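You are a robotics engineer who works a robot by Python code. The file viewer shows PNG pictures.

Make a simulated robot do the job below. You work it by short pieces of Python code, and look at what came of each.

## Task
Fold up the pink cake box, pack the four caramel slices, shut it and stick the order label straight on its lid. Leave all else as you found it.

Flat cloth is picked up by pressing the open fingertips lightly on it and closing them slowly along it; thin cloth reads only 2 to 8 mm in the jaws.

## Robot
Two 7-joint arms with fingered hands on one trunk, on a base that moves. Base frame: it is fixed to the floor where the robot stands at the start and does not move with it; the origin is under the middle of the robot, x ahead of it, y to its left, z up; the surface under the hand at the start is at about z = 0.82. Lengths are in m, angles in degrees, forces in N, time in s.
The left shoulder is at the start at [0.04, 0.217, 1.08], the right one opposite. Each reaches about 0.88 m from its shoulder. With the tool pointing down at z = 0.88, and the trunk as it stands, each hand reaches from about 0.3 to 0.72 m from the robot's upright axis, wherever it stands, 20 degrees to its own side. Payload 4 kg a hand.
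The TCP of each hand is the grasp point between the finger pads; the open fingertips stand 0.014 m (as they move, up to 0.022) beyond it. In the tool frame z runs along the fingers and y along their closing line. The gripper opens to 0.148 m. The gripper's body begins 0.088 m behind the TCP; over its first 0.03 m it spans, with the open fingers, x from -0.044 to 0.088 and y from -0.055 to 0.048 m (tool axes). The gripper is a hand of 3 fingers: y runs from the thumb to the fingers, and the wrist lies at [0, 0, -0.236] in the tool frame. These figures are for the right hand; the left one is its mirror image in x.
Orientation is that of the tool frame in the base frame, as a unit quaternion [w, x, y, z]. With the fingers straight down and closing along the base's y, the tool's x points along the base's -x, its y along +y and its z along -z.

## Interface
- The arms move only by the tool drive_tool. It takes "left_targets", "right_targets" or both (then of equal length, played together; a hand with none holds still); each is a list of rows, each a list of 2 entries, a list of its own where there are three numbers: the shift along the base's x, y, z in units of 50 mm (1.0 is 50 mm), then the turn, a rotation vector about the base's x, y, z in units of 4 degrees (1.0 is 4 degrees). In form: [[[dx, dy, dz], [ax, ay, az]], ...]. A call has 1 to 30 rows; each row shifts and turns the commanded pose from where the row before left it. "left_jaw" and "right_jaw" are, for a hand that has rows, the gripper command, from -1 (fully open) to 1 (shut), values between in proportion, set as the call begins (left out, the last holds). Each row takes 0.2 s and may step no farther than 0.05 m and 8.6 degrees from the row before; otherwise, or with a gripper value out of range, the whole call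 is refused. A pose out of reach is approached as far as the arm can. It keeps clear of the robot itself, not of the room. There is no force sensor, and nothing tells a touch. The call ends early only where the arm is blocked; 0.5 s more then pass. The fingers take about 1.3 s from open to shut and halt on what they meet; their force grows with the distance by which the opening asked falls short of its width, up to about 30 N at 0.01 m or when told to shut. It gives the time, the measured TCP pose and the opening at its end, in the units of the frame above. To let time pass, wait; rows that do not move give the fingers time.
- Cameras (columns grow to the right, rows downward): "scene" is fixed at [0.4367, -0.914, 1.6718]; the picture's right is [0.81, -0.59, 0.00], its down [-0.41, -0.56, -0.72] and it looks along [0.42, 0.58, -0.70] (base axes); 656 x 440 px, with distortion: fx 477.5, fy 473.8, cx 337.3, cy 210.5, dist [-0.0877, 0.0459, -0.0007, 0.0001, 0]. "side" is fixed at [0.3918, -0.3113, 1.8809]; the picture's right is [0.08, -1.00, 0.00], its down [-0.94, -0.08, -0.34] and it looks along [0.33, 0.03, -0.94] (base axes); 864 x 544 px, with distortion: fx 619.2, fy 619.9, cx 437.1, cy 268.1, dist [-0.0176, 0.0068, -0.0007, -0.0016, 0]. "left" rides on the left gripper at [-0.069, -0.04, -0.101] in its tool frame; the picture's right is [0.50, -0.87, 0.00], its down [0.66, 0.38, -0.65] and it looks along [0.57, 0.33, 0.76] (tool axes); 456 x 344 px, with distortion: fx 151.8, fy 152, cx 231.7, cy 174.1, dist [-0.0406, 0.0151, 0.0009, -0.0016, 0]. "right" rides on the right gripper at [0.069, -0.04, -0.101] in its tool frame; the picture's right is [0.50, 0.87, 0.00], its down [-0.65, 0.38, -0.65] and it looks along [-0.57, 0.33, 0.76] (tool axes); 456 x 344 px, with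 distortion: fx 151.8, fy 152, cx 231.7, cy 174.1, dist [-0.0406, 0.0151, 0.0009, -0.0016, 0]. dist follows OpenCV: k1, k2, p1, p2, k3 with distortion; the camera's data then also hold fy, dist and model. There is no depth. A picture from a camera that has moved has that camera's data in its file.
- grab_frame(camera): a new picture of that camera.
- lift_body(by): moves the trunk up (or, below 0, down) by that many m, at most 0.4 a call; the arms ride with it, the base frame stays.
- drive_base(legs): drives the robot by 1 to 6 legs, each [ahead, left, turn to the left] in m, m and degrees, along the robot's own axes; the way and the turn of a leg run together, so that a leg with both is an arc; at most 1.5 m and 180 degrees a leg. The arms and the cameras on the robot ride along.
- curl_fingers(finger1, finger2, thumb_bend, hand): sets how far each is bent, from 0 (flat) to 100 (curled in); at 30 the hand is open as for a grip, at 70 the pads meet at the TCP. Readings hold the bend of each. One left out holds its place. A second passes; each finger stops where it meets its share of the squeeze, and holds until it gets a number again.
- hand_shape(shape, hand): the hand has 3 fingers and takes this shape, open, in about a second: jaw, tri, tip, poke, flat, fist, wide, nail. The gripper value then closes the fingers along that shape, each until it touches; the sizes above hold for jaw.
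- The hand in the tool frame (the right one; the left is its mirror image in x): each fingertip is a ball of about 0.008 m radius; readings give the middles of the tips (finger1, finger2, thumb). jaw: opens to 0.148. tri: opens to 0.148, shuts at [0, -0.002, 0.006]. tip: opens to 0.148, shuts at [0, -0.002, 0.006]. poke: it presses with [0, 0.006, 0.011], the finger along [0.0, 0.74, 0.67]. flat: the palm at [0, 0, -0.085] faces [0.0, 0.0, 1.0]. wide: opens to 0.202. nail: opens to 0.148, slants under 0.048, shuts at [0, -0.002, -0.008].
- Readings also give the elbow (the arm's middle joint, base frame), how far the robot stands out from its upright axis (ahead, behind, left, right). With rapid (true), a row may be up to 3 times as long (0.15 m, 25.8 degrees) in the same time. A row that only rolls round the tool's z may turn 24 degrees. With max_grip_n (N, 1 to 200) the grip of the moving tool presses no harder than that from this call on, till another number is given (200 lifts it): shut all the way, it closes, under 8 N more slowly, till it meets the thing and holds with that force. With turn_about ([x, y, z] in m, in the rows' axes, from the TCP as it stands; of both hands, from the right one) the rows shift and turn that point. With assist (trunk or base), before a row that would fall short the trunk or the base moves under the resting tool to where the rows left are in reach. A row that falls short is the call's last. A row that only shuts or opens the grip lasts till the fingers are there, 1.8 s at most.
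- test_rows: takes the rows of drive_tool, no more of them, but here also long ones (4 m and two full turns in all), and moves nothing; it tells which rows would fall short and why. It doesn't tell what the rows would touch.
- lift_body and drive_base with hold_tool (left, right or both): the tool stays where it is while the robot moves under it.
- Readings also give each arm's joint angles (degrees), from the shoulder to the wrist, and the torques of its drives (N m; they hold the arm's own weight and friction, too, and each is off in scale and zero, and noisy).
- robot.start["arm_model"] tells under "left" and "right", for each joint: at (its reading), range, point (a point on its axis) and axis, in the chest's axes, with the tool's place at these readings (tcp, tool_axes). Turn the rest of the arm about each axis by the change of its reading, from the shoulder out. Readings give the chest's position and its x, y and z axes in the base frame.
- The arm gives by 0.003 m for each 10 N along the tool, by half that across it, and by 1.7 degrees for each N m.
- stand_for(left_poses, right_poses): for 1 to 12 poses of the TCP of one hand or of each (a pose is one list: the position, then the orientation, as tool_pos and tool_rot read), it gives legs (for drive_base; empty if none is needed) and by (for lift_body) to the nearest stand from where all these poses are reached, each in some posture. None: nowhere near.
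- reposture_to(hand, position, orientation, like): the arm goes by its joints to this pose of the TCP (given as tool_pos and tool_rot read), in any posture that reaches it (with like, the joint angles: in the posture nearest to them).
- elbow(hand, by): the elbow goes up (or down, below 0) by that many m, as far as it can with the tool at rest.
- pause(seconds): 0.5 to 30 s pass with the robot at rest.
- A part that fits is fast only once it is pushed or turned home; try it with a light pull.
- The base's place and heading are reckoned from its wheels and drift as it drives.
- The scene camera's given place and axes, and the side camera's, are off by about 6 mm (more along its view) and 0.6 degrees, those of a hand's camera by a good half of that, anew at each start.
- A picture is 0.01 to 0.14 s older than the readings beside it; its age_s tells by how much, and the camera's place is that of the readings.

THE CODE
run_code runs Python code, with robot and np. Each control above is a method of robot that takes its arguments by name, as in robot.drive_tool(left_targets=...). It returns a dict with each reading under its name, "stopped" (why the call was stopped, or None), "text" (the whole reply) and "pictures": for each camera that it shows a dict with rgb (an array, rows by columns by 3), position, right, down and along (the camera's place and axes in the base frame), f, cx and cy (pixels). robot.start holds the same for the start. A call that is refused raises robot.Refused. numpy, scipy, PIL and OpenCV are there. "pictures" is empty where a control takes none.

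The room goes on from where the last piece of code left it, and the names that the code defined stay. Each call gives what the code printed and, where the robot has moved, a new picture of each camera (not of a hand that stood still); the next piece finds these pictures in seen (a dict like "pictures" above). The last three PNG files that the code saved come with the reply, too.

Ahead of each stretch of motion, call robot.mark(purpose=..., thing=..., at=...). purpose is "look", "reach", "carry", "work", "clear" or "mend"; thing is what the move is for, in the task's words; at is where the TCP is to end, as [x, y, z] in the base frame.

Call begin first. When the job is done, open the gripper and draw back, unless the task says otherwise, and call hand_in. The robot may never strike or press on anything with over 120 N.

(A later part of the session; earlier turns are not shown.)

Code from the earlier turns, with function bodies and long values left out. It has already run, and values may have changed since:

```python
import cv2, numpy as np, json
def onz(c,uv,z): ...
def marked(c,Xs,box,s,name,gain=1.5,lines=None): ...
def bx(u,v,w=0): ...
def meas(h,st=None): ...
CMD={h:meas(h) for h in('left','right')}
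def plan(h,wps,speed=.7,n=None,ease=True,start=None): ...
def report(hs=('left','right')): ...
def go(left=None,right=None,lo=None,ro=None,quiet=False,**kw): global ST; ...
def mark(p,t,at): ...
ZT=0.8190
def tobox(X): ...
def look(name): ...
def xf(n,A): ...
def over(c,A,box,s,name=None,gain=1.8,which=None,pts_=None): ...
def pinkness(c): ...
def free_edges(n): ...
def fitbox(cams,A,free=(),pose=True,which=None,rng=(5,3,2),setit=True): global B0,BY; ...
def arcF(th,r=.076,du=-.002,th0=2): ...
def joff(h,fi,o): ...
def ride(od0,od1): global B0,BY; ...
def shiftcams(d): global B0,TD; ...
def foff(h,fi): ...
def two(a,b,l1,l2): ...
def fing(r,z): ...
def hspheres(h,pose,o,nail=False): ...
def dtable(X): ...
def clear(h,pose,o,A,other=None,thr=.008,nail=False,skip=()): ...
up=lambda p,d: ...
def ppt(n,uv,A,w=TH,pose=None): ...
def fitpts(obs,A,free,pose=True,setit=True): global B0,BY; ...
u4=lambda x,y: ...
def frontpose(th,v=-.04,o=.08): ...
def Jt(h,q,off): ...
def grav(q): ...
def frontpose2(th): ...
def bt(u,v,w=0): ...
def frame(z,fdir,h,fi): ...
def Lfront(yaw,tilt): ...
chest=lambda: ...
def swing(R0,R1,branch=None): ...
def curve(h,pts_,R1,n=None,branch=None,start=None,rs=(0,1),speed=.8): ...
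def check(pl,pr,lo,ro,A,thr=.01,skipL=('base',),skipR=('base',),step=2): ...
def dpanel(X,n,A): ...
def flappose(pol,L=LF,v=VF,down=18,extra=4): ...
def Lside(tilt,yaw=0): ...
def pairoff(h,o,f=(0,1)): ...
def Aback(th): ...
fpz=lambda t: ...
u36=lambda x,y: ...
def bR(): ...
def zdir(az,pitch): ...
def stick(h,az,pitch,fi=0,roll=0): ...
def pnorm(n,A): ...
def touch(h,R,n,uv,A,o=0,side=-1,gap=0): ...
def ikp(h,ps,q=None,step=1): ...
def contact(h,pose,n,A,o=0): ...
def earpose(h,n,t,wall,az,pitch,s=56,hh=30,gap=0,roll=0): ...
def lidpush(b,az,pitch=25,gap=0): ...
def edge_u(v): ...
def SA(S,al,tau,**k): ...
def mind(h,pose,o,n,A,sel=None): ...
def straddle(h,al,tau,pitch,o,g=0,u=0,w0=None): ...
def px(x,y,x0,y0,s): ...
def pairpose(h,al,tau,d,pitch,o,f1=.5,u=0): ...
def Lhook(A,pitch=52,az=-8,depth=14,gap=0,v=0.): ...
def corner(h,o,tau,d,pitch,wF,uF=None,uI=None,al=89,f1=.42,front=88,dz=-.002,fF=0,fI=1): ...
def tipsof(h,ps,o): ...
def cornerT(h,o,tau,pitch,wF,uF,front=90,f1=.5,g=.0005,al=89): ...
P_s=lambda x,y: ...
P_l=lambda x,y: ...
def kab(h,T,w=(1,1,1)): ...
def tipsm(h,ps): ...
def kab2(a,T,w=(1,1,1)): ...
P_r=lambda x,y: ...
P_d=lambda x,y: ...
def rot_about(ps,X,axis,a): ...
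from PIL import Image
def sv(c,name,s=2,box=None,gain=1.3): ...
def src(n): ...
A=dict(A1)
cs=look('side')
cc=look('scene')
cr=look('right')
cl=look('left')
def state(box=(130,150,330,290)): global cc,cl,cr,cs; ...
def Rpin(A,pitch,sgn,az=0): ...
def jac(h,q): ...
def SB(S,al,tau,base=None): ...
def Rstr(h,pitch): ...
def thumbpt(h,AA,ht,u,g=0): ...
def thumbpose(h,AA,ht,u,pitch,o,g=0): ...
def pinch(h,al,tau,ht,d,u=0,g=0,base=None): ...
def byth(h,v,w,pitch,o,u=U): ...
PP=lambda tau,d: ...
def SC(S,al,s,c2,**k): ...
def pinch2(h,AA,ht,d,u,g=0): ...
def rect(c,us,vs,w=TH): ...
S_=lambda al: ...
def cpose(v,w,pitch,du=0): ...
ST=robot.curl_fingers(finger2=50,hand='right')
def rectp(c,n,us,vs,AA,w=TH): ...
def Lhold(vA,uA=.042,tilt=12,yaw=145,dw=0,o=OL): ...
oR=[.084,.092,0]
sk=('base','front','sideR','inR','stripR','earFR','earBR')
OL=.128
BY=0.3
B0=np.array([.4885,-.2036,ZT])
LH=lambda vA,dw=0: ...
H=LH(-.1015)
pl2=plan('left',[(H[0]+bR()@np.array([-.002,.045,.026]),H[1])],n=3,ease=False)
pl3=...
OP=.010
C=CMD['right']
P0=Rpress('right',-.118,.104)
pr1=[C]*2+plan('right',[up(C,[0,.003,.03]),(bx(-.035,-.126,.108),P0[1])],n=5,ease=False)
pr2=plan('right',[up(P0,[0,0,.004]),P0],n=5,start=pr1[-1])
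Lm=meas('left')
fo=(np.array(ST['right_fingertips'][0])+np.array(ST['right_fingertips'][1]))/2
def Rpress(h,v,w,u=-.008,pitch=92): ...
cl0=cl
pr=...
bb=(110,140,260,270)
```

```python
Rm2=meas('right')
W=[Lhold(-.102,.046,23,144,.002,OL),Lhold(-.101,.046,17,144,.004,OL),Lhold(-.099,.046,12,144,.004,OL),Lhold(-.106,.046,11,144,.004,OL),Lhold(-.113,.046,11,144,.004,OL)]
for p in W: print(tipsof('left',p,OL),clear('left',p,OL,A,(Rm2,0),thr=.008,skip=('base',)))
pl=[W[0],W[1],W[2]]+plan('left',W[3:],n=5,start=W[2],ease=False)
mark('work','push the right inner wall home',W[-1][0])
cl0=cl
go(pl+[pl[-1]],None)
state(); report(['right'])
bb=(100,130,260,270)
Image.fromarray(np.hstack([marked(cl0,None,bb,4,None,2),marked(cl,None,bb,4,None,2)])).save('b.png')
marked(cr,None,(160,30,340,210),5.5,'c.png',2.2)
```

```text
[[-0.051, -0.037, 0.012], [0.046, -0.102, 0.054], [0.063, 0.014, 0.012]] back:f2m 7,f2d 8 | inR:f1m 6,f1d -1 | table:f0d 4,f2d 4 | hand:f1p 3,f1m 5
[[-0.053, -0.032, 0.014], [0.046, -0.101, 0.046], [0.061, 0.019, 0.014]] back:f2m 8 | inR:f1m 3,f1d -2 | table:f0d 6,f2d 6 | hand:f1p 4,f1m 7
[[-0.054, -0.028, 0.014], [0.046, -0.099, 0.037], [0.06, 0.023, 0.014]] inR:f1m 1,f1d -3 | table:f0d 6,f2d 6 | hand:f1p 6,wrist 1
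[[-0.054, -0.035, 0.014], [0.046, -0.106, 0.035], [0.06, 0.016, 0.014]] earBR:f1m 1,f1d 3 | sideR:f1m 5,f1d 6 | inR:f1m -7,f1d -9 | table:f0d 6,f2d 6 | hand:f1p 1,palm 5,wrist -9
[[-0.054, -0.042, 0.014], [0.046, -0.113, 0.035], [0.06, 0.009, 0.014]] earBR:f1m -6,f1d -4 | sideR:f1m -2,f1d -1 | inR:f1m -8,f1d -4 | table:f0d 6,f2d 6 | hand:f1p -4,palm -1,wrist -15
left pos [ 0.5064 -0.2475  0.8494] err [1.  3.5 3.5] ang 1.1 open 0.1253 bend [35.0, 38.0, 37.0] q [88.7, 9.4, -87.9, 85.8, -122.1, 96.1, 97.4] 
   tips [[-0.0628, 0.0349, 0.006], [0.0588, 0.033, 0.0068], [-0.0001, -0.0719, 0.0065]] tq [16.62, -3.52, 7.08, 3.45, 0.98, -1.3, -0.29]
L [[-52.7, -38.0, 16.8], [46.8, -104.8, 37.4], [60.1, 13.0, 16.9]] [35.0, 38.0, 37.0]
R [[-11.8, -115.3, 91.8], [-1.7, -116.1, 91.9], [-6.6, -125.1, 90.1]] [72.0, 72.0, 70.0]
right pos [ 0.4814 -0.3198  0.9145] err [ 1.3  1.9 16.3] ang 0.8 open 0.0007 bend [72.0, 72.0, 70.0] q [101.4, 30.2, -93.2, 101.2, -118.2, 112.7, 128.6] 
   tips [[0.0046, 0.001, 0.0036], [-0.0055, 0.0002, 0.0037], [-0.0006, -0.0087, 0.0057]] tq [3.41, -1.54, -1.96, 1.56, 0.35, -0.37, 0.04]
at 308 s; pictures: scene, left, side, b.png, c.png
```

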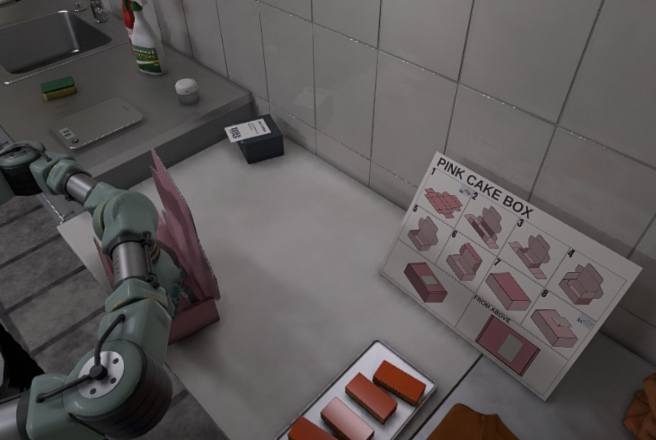

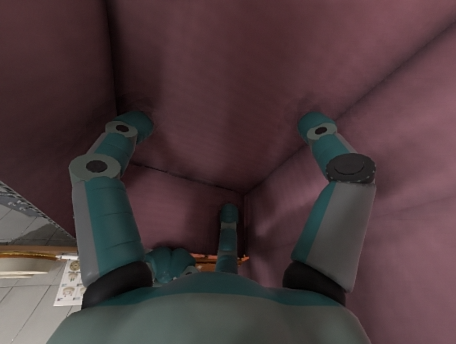

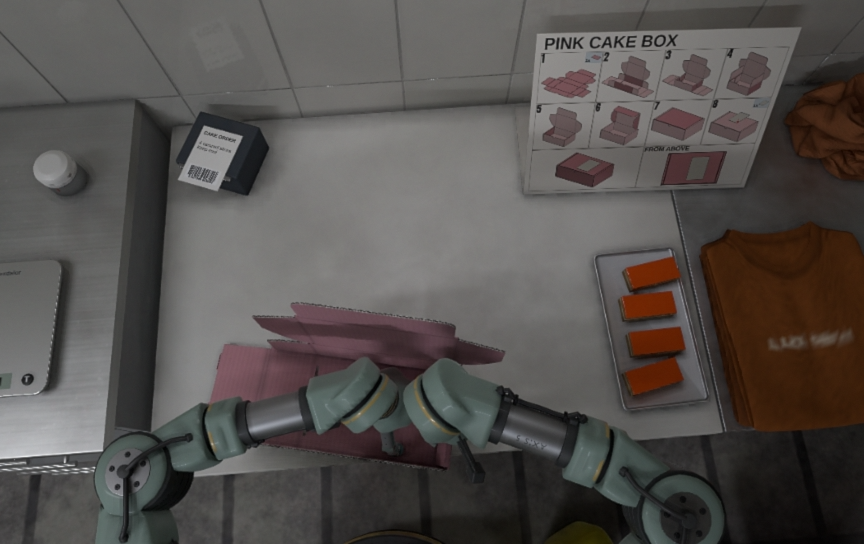

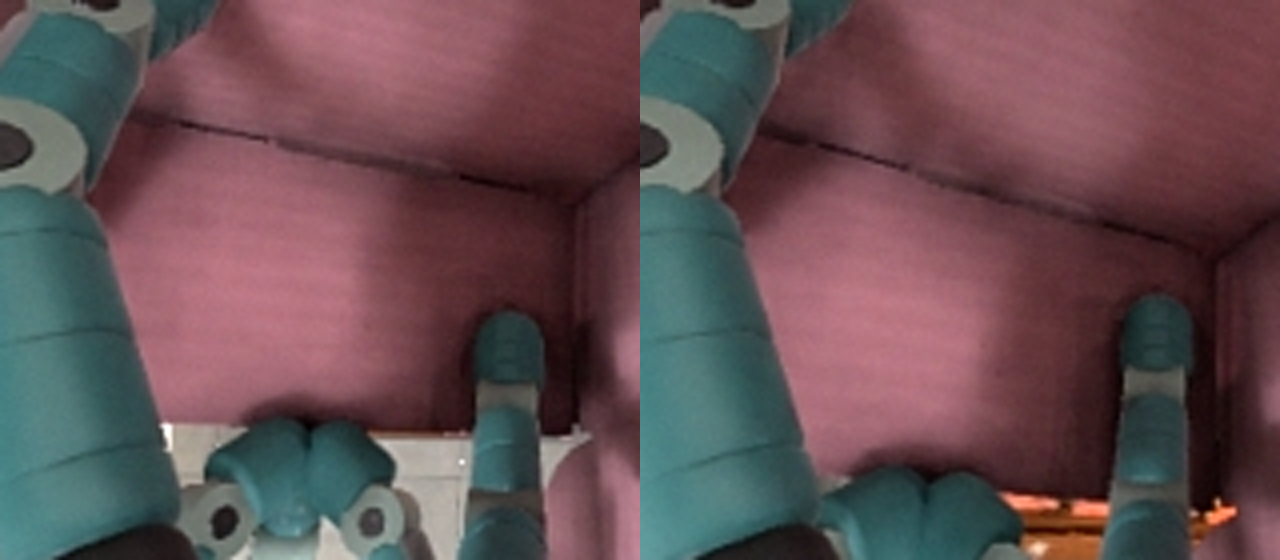

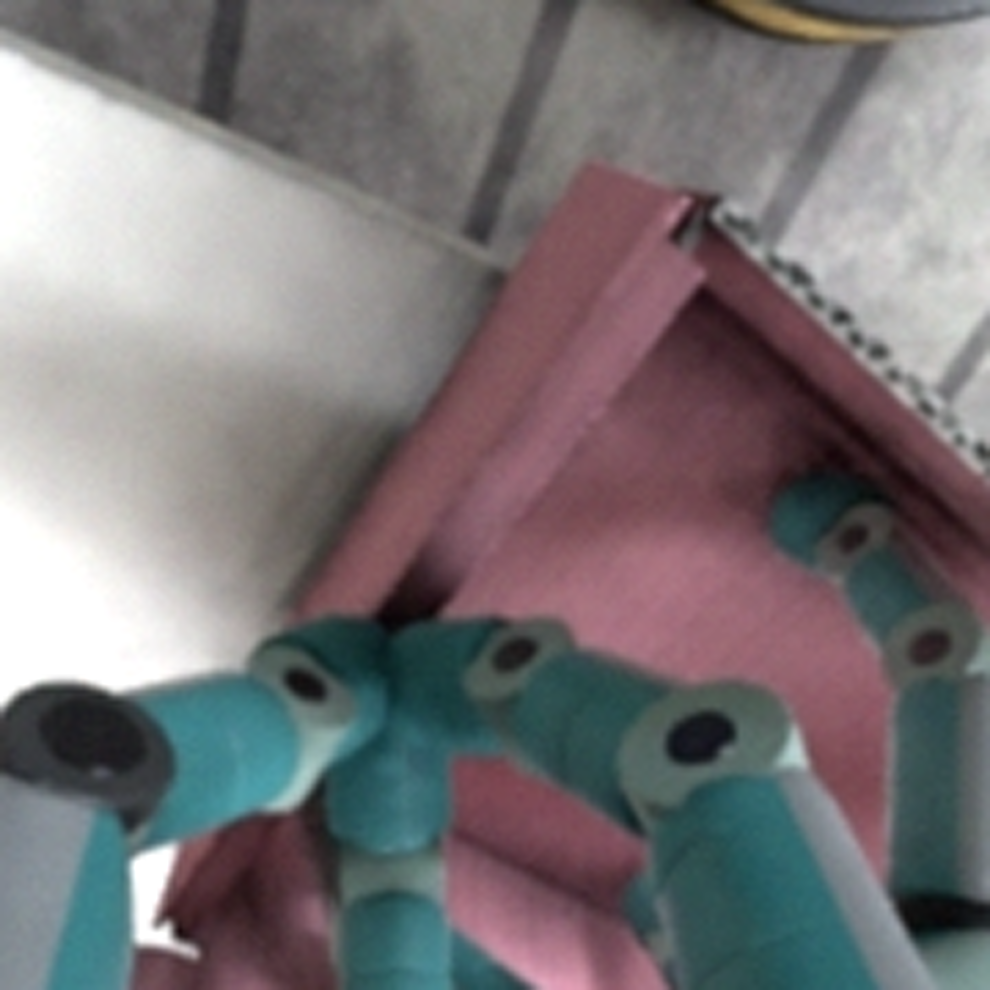

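```python
state()
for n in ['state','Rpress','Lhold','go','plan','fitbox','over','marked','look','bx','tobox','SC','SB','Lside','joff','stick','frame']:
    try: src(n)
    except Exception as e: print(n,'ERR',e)
print(A,B0,BY)
```

```text
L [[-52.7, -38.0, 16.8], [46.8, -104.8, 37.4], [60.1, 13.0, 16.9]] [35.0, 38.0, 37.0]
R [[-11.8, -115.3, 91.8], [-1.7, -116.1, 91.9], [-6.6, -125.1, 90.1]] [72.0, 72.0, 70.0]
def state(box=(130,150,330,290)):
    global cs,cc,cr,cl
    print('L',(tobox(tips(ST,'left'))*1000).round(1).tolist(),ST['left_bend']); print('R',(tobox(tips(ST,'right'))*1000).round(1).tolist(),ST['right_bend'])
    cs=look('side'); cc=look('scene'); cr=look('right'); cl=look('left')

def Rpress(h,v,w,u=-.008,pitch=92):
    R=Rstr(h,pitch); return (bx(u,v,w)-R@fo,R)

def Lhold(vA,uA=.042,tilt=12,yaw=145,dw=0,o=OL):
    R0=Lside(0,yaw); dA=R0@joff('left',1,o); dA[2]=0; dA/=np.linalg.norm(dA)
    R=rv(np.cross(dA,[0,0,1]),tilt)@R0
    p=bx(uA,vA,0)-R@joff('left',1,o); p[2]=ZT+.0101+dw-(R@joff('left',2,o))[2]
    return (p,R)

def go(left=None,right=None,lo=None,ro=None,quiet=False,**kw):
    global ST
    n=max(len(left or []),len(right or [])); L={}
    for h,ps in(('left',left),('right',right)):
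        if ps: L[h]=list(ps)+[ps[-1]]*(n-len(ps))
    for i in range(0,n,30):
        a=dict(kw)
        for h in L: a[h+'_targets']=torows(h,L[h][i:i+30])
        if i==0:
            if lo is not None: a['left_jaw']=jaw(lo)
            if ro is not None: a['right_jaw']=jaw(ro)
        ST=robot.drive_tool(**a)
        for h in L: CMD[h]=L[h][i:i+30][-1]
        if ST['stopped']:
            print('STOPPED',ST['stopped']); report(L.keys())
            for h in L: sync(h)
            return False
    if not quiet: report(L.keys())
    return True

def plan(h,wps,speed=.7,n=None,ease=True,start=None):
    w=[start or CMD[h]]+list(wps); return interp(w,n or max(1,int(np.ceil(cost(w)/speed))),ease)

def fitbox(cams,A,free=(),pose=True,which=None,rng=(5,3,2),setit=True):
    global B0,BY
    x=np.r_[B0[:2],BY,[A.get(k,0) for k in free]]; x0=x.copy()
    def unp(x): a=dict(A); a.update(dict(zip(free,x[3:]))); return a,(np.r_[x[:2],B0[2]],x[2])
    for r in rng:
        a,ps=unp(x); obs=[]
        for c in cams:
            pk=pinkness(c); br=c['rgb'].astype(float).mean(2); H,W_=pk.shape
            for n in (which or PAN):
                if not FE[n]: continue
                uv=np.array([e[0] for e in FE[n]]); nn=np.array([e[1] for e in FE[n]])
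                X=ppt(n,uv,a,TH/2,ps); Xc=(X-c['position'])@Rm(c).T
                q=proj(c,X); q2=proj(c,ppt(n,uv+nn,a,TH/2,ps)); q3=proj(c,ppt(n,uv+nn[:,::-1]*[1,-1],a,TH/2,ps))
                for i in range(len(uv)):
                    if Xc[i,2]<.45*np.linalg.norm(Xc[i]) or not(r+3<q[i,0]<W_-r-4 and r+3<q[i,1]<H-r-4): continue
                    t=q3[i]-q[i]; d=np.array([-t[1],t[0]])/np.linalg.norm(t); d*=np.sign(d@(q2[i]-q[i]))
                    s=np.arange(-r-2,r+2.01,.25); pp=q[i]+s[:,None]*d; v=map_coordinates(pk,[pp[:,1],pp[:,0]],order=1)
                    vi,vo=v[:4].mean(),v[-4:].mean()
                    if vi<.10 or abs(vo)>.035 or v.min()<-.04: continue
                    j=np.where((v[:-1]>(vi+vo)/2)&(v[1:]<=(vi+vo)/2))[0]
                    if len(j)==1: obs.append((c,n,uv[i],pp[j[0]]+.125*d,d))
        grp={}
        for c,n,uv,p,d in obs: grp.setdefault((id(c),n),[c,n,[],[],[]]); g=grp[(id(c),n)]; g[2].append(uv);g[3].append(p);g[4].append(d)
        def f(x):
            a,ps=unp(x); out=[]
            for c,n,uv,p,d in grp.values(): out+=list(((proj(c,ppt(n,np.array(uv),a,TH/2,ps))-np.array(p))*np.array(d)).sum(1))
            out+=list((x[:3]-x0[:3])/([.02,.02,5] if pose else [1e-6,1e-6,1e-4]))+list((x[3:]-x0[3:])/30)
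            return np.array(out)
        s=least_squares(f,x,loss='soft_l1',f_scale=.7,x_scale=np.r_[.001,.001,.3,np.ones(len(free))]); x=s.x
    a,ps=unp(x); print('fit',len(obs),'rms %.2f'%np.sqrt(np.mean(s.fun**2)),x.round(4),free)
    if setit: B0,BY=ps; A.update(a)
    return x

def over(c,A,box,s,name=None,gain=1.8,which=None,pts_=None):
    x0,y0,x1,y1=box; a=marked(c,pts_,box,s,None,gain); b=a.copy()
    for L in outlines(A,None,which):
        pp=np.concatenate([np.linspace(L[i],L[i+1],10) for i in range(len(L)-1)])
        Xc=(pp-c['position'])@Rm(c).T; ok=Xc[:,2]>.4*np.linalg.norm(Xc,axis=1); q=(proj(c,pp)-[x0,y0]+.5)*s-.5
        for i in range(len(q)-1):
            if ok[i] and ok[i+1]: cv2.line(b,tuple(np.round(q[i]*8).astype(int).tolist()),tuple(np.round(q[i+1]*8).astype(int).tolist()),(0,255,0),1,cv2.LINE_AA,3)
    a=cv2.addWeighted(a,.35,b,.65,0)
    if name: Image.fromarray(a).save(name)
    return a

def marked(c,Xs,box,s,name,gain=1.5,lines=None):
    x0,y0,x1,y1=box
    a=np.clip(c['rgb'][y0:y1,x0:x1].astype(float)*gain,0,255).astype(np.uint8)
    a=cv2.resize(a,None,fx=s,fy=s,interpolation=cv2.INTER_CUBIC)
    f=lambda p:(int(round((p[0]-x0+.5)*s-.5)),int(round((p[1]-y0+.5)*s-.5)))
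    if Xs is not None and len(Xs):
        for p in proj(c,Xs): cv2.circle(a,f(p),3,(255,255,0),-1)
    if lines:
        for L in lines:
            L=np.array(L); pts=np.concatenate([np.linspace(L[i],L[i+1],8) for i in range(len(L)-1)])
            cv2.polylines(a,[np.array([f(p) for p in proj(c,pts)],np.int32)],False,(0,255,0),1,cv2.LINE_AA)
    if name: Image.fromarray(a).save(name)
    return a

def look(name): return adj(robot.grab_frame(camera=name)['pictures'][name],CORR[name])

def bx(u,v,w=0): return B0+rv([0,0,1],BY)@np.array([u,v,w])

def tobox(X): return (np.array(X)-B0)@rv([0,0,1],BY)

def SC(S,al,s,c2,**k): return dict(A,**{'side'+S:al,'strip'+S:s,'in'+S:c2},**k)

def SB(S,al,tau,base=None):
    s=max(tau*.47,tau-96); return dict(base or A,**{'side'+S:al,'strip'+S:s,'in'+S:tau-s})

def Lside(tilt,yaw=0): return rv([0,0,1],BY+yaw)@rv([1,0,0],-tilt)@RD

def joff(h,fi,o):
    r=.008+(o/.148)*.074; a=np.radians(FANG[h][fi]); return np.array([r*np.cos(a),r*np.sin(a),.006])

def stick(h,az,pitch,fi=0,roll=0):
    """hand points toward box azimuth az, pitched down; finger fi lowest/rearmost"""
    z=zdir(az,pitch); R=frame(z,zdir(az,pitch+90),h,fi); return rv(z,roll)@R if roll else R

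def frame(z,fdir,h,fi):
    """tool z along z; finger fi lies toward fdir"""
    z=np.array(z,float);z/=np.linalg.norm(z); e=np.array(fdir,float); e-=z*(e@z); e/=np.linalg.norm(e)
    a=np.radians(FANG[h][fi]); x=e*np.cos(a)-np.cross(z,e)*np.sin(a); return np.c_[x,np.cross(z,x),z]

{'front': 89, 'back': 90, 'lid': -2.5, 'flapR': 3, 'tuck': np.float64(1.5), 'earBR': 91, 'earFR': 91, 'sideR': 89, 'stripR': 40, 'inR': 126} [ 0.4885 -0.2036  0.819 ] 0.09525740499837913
at 308 s; pictures: none, as the robot has not moved
```

```python
B0=np.array([.494,-.206,.819]); BY=-3
A.update(sideR=89,stripR=72,inR=103)
fitbox([cs,cc],A,free=('lid','tuck','back','front'),rng=(5,3,2))
state()
over(cs,A,(230,60,560,330),3,'a.png',1.3)
over(cl,A,(60,40,400,300),3,'b.png',1.5)
marked(cl,None,(60,40,400,300),3,'c.png',1.5)
```

```text
fit 582 rms 0.75 [ 0.4933 -0.206  -2.9675 -2.8316  1.5145 90.4344 89.6379] ('lid', 'tuck', 'back', 'front')
L [[-55.6, -38.6, 16.8], [47.4, -100.0, 37.4], [54.4, 18.4, 16.9]] [35.0, 38.0, 37.0]
R [[-10.6, -113.6, 91.8], [-0.5, -113.9, 91.9], [-4.9, -123.1, 90.1]] [72.0, 72.0, 70.0]
at 308 s; pictures: a.png, b.png, c.png
```

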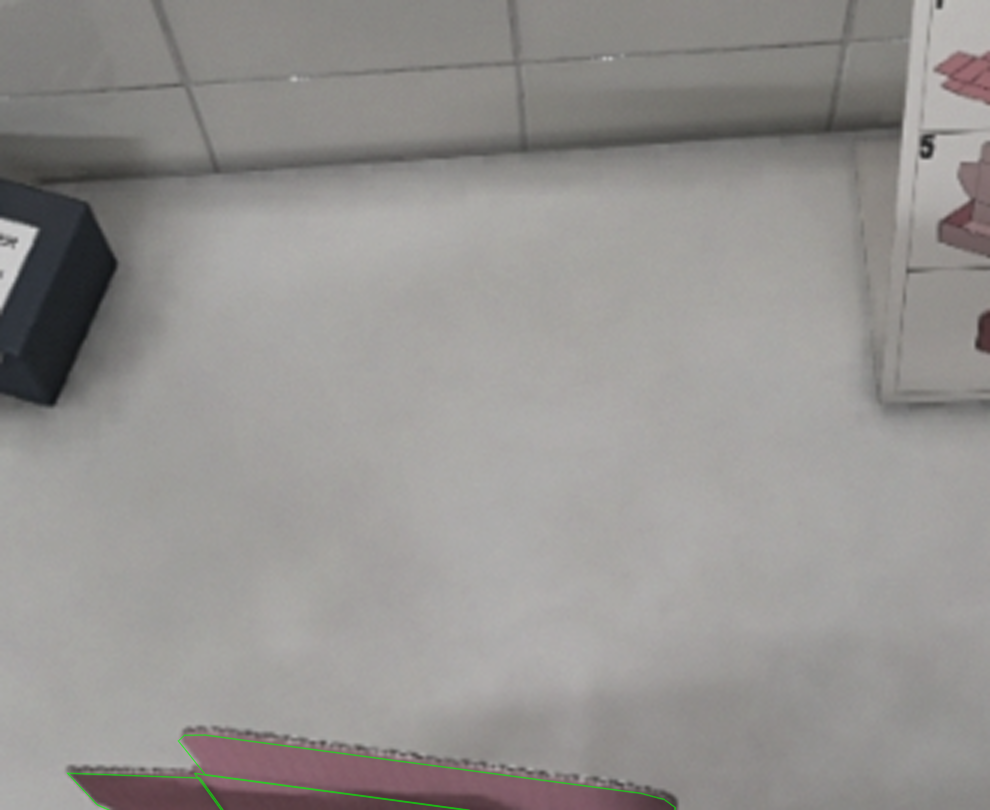

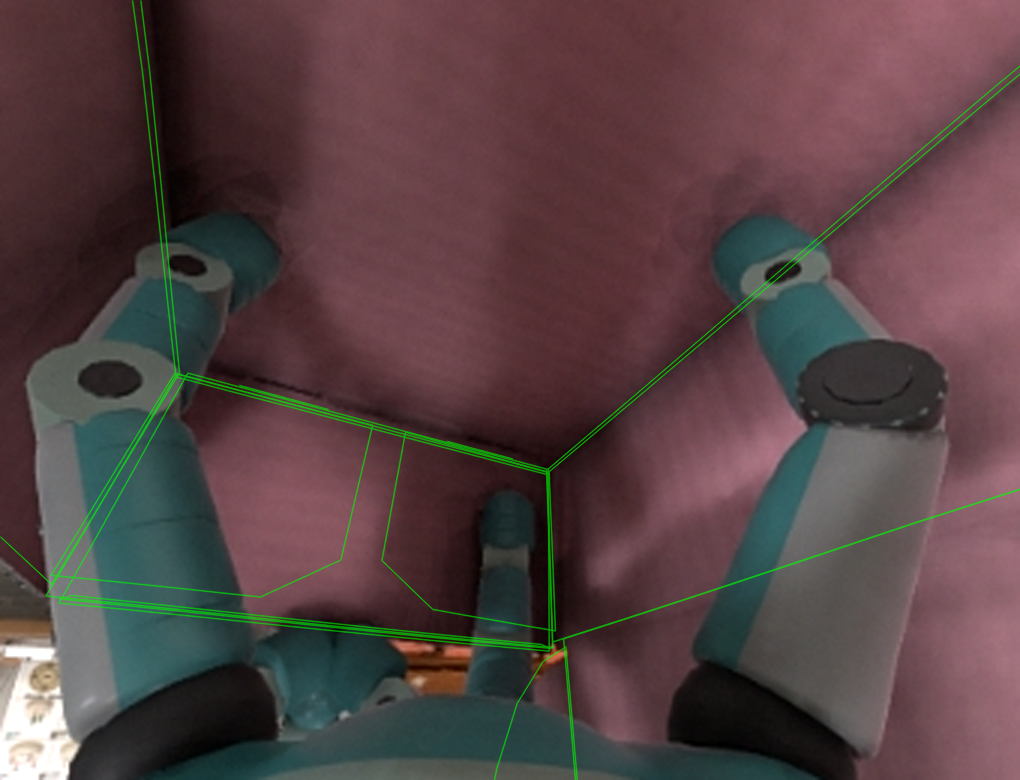

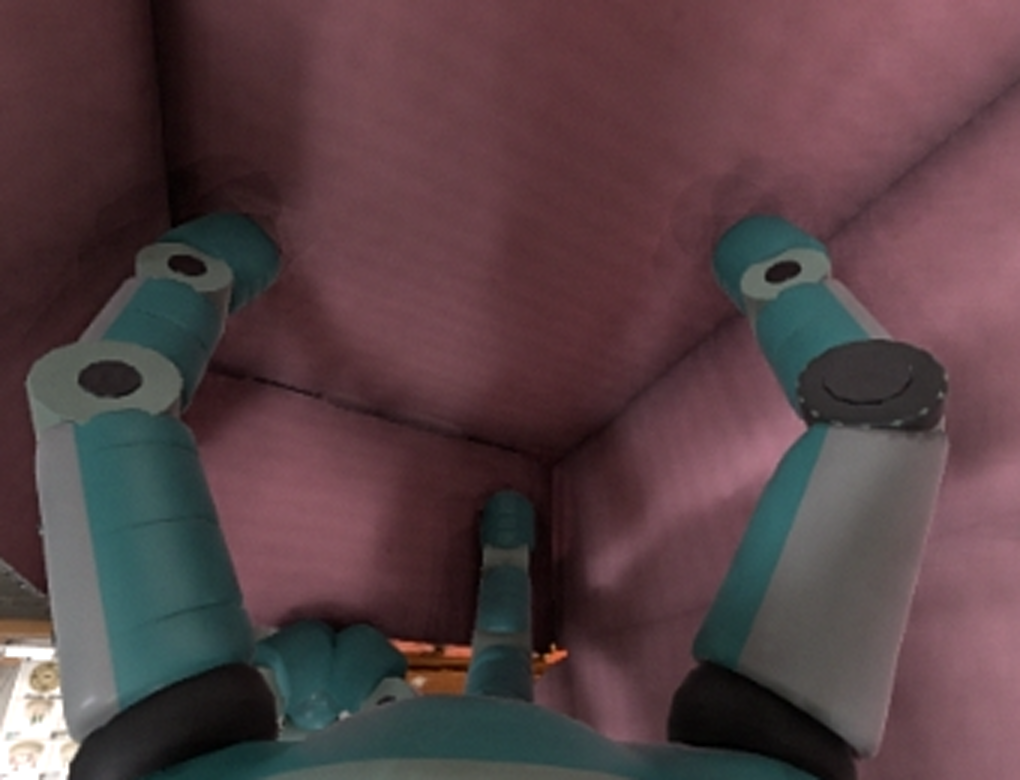

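```python
Image.fromarray(np.clip(cs['rgb']*1.3,0,255).astype(np.uint8)).save('a.png')
over(cc,A,(100,120,400,340),4,'b.png',1.5)
marked(cl,None,(120,150,260,215),8,'c.png',2.6)
print(ST['right_tool_pos'] if 'right_tool_pos' in ST else ST.keys())
print(CMD['left'][0],CMD['right'][0]); print(meas('left')[0]-CMD['left'][0],meas('right')[0]-CMD['right'][0])
```

```text
[0.4814, -0.3198, 0.9145]
[ 0.50536612 -0.25095935  0.84585889] [ 0.4800964  -0.32174064  0.89816043]
[0.00103388 0.00345935 0.00354111] [0.0013036  0.00194064 0.01633957]
at 308 s; pictures: a.png, b.png, c.png
```

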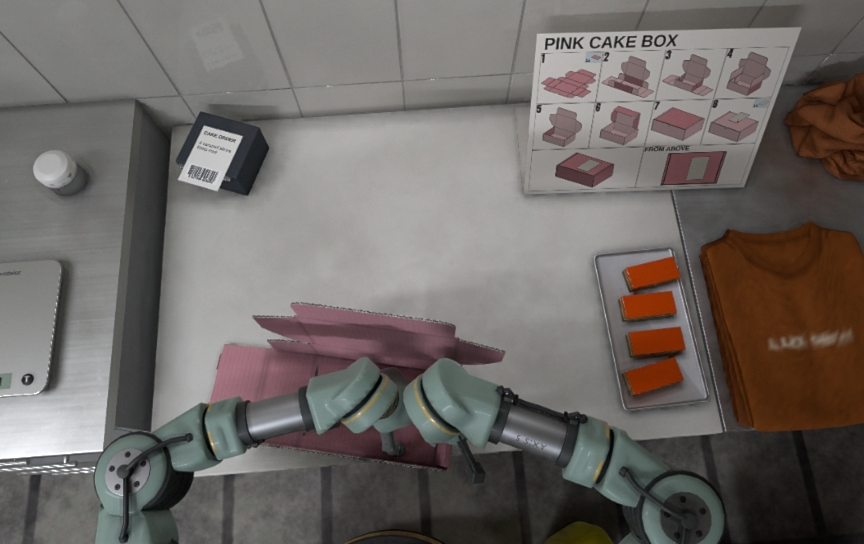

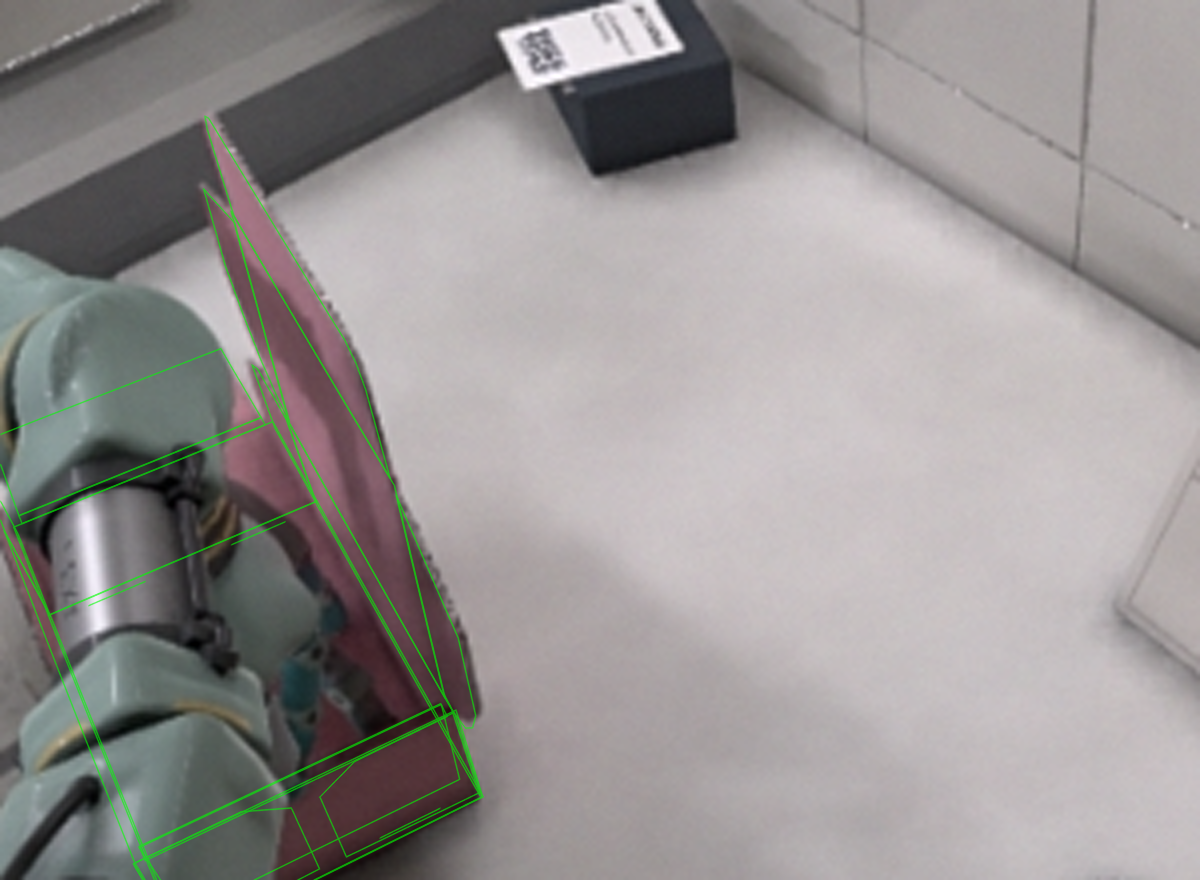

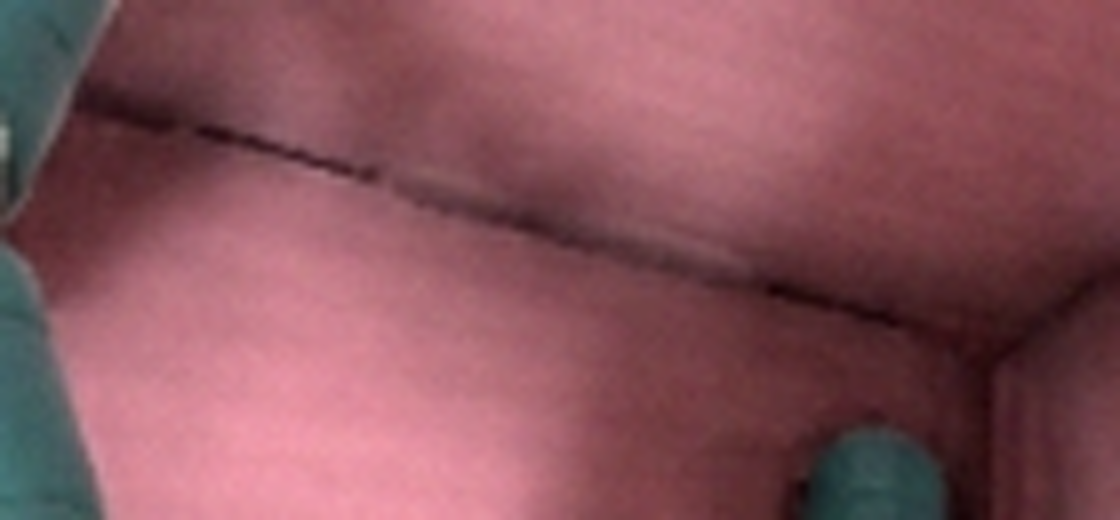

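```python
print('cam',tobox(cl['position'])*1000)
for p in [(200,130),(380,180),(755,283),(900,322),(400,172),(745,262),(400,192),(745,285),(990,360),(80,100),(180,125)]:
    q=px(*p,120,150,8); print(p,(tobox(onz(cl,q,ZT+.0018))*1000).round(1))
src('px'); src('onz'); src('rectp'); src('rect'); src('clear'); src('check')
marked(cr,None,(0,0,456,344),2,'a.png',1.5)
```

```text
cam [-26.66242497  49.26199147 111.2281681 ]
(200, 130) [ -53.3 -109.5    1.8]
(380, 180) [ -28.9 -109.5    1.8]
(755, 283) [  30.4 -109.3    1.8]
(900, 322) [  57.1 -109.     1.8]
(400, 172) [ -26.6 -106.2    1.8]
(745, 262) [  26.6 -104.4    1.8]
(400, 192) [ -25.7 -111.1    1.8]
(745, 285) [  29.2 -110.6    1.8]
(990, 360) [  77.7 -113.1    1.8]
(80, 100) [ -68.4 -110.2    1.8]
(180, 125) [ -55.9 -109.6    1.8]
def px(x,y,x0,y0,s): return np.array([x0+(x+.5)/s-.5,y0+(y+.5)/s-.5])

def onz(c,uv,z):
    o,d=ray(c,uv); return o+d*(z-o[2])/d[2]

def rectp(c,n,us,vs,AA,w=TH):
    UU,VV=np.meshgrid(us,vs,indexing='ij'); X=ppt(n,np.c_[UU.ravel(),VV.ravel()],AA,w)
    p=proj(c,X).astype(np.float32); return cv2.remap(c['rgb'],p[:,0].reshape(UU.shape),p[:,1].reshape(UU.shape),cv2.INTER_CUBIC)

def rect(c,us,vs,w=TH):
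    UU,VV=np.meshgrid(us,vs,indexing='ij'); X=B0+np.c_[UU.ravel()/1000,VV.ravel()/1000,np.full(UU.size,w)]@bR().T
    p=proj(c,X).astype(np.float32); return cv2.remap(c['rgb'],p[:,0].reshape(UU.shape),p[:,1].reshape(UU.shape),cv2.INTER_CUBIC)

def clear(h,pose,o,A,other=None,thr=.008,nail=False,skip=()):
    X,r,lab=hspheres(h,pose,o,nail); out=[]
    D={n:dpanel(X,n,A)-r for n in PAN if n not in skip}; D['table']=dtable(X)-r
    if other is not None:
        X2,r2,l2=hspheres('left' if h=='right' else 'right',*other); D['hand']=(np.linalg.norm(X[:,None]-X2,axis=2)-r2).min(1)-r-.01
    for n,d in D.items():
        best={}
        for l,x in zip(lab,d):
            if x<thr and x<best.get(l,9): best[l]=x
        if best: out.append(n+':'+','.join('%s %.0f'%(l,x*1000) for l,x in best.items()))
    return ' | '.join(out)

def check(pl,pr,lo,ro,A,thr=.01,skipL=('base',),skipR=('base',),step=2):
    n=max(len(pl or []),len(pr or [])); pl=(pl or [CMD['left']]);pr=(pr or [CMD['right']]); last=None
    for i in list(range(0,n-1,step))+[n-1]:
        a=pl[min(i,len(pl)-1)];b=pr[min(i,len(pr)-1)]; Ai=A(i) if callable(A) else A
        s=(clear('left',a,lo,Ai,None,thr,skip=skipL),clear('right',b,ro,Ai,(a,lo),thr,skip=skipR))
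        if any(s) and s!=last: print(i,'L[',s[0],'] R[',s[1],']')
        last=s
at 308 s; pictures: a.png
```

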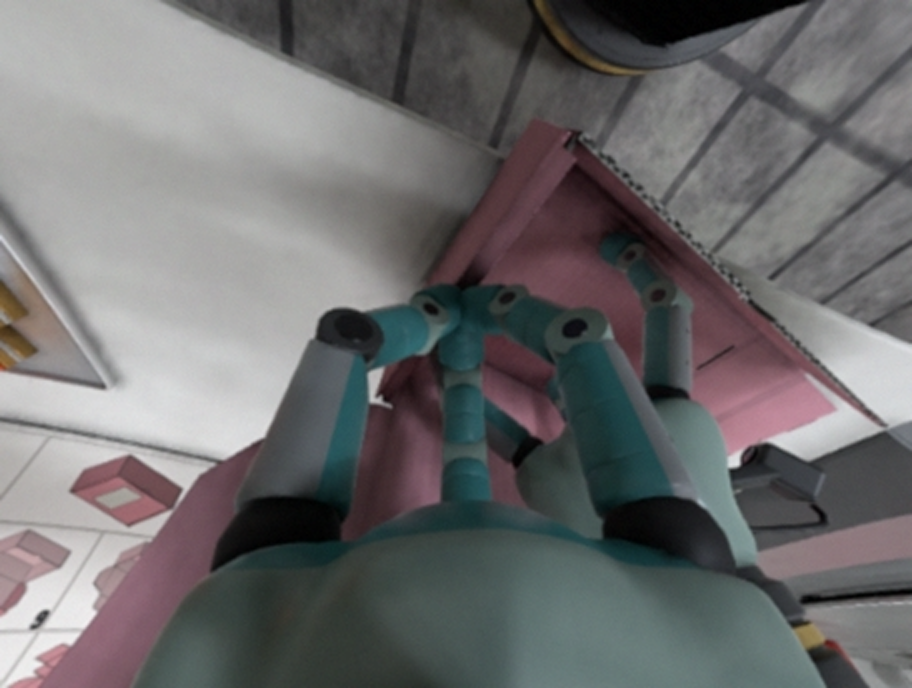

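```python
def multi(name,n=4):
    c=look(name); acc=c['rgb'].astype(float)
    for i in range(n-1): acc+=look(name)['rgb']
    c=dict(c); c['rgb']=(acc/n); return c
cl=multi('left',6); cr=multi('right',6)
marked(cr,None,(225,45,325,135),10,'a.png',2.0)
marked(cr,None,(325,150,445,240),9,'b.png',1.8)
a=rect(cl,np.arange(-85,85,.15),np.arange(-135,-85,.15)); a=np.clip(a*2.8,0,255).astype(np.uint8).transpose(1,0,2)
Image.fromarray(a).save('c.png')
```

```text
at 308 s; pictures: a.png, b.png, c.png
```

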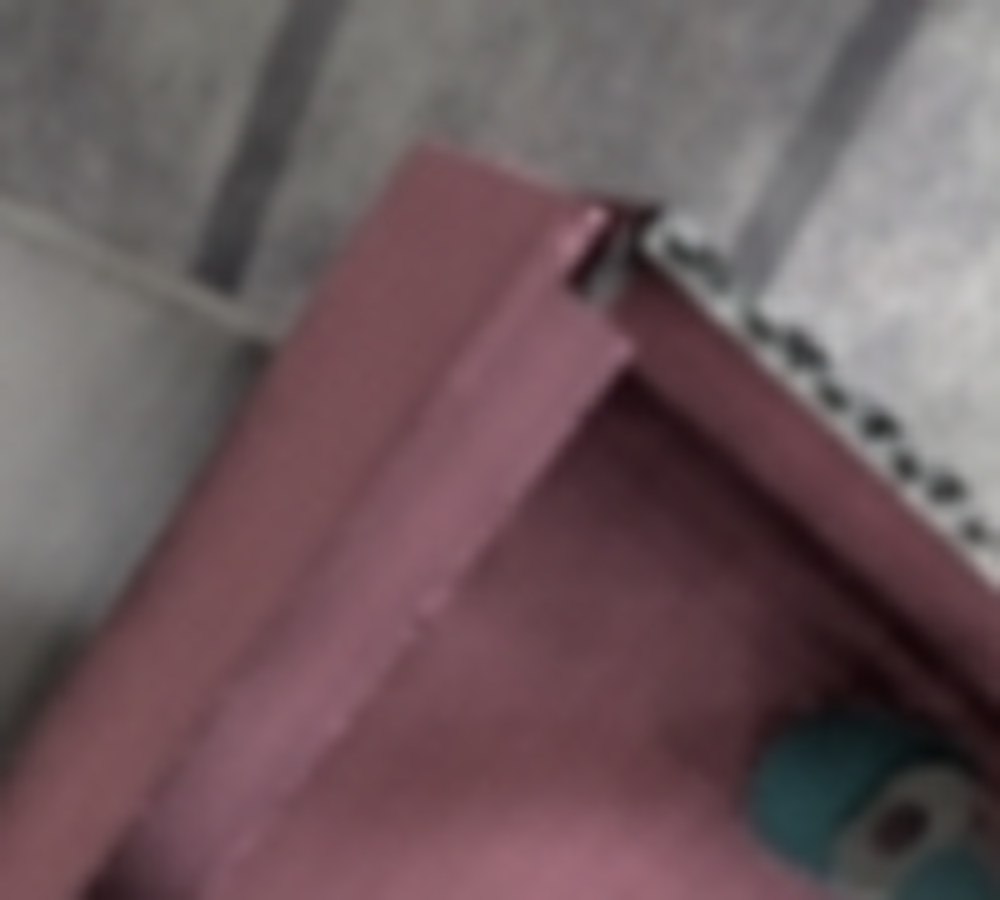

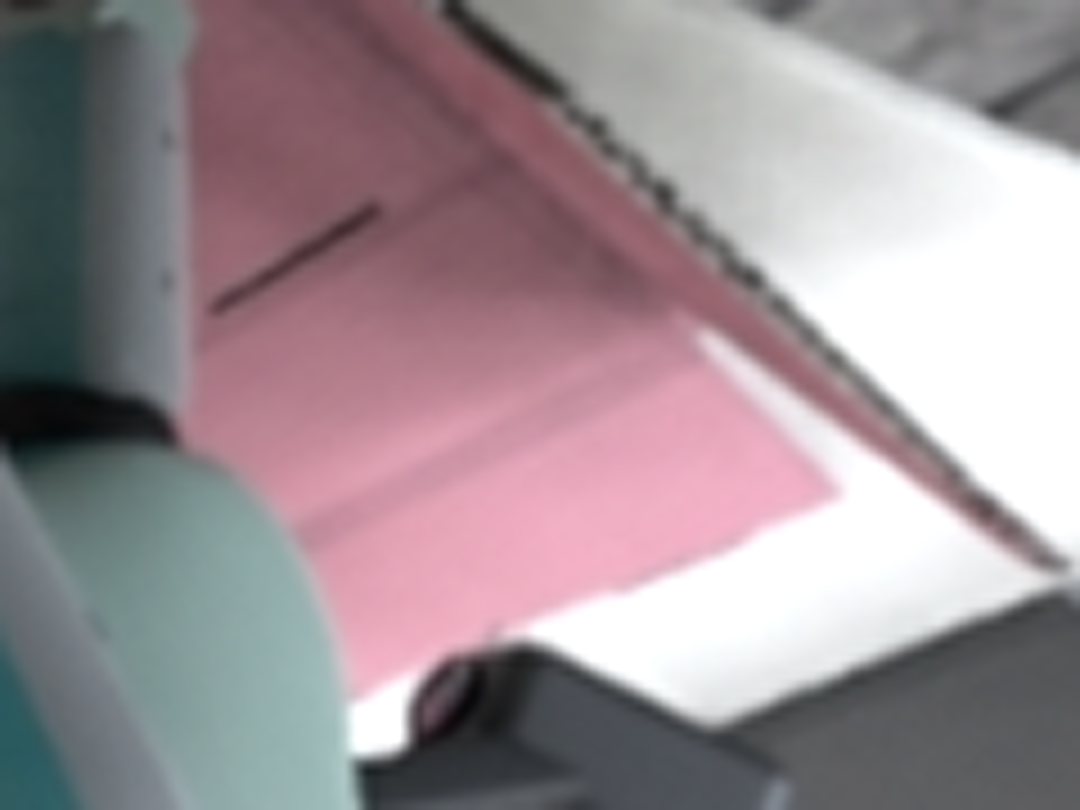

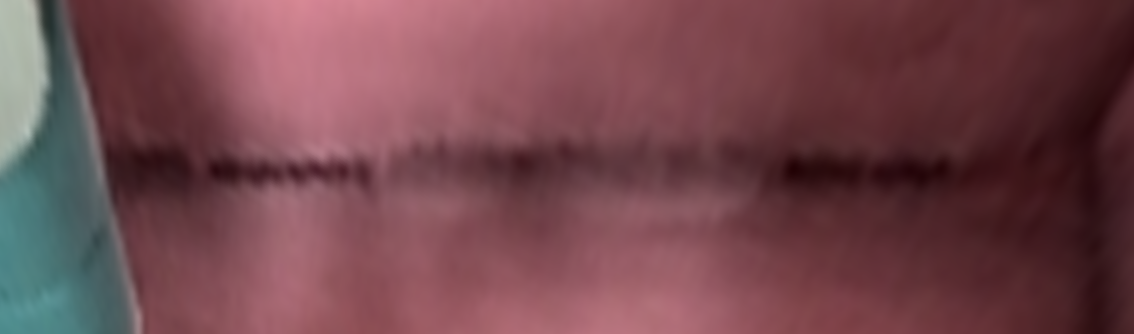

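```python
print('cam',tobox(cr['position'])*1000)
for p,w in [((632,350),.005),((432,600),.005),((340,720),.005),((210,885),.005),((432,600),.0018),((420,145),.001),((605,210),.079),((565,280),.08),((645,235),.077)]:
    q=px(*p,225,45,10); print(p,(tobox(onz(cr,q,ZT+w))*1000).round(1))
for p in [(215,310),(380,207),(515,160)]:
    q=px(*p,325,150,9); print(p,(tobox(onz(cr,q,ZT+.0018))*1000).round(1))
over(cr,A,(205,45,345,165),7,'a.png',2.0)
```

```text
cam [ -71.74726066 -151.38671133  198.8450975 ]
(632, 350) [-77.8 -90.1   5. ]
(432, 600) [-45.5 -90.9   5. ]
(340, 720) [-27.9 -90.9   5. ]
(210, 885) [ -0.4 -91.4   5. ]
(432, 600) [-45.1 -89.9   1.8]
(420, 145) [ -79.2 -121.     1. ]
(605, 210) [ -80.2 -120.7   79. ]
(565, 280) [ -75.9 -120.4   80. ]
(645, 235) [ -80.8 -117.    77. ]
(215, 310) [-23.8 119.3   1.8]
(380, 207) [-56.1 119.    1.8]
(515, 160) [-75.5 127.6   1.8]
at 308 s; pictures: a.png
```

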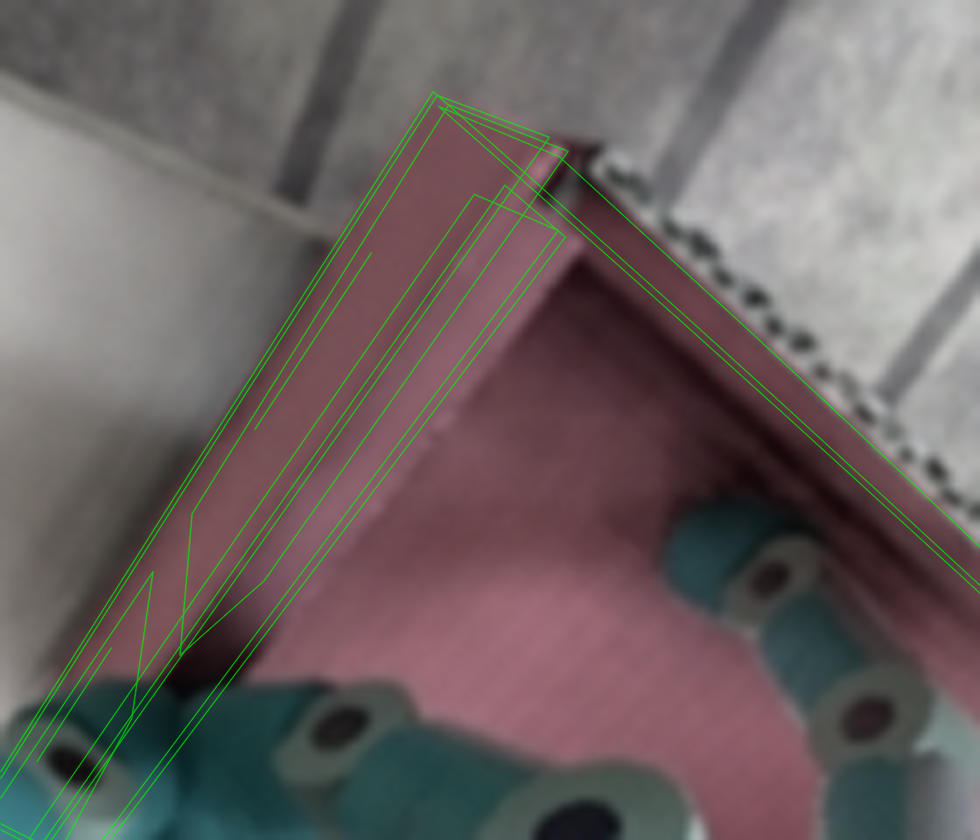

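```python
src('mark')
p,R=CMD['left']; tgt=(p+[0,0,-.008],R)
mark('work','pink cake box (seat right tabs)',tgt[0])
go(left=plan('left',[tgt],n=3))
state()
ST=robot.curl_fingers(finger1=30,hand='left'); print(ST['text'][:600])
state(); print(meas('left')[0]-CMD['left'][0],meas('right')[0]-CMD['right'][0])
cl=multi('left',6)
a=rect(cl,np.arange(-85,85,.15),np.arange(-135,-85,.15)); a=np.clip(a*2.8,0,255).astype(np.uint8).transpose(1,0,2)
Image.fromarray(a).save('c.png')
```

```text
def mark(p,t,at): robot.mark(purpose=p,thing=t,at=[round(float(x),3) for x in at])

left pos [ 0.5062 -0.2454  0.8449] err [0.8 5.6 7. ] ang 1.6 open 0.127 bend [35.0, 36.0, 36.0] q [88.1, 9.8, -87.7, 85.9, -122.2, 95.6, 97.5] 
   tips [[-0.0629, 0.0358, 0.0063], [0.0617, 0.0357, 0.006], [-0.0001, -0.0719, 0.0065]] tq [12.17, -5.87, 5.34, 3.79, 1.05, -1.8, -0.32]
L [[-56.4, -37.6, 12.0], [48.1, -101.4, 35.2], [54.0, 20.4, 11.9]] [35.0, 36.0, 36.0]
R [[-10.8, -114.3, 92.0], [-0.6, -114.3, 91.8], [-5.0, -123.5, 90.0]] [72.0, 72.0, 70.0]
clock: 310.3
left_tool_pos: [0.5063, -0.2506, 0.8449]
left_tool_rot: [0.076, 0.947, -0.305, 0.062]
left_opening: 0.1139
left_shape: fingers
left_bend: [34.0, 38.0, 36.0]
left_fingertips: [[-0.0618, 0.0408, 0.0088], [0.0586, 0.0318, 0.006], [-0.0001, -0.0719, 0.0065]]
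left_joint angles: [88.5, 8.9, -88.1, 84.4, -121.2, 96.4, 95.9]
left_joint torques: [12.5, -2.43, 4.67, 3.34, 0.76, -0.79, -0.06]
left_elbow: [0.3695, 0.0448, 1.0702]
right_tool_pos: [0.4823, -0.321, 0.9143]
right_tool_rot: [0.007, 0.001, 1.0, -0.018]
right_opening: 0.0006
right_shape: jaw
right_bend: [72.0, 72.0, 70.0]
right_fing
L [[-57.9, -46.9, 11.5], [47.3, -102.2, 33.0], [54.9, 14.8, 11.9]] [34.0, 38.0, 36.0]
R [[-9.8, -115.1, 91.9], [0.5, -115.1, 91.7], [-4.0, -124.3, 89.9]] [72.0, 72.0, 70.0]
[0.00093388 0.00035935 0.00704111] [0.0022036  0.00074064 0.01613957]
at 310 s; pictures: scene, left, side, c.png
```

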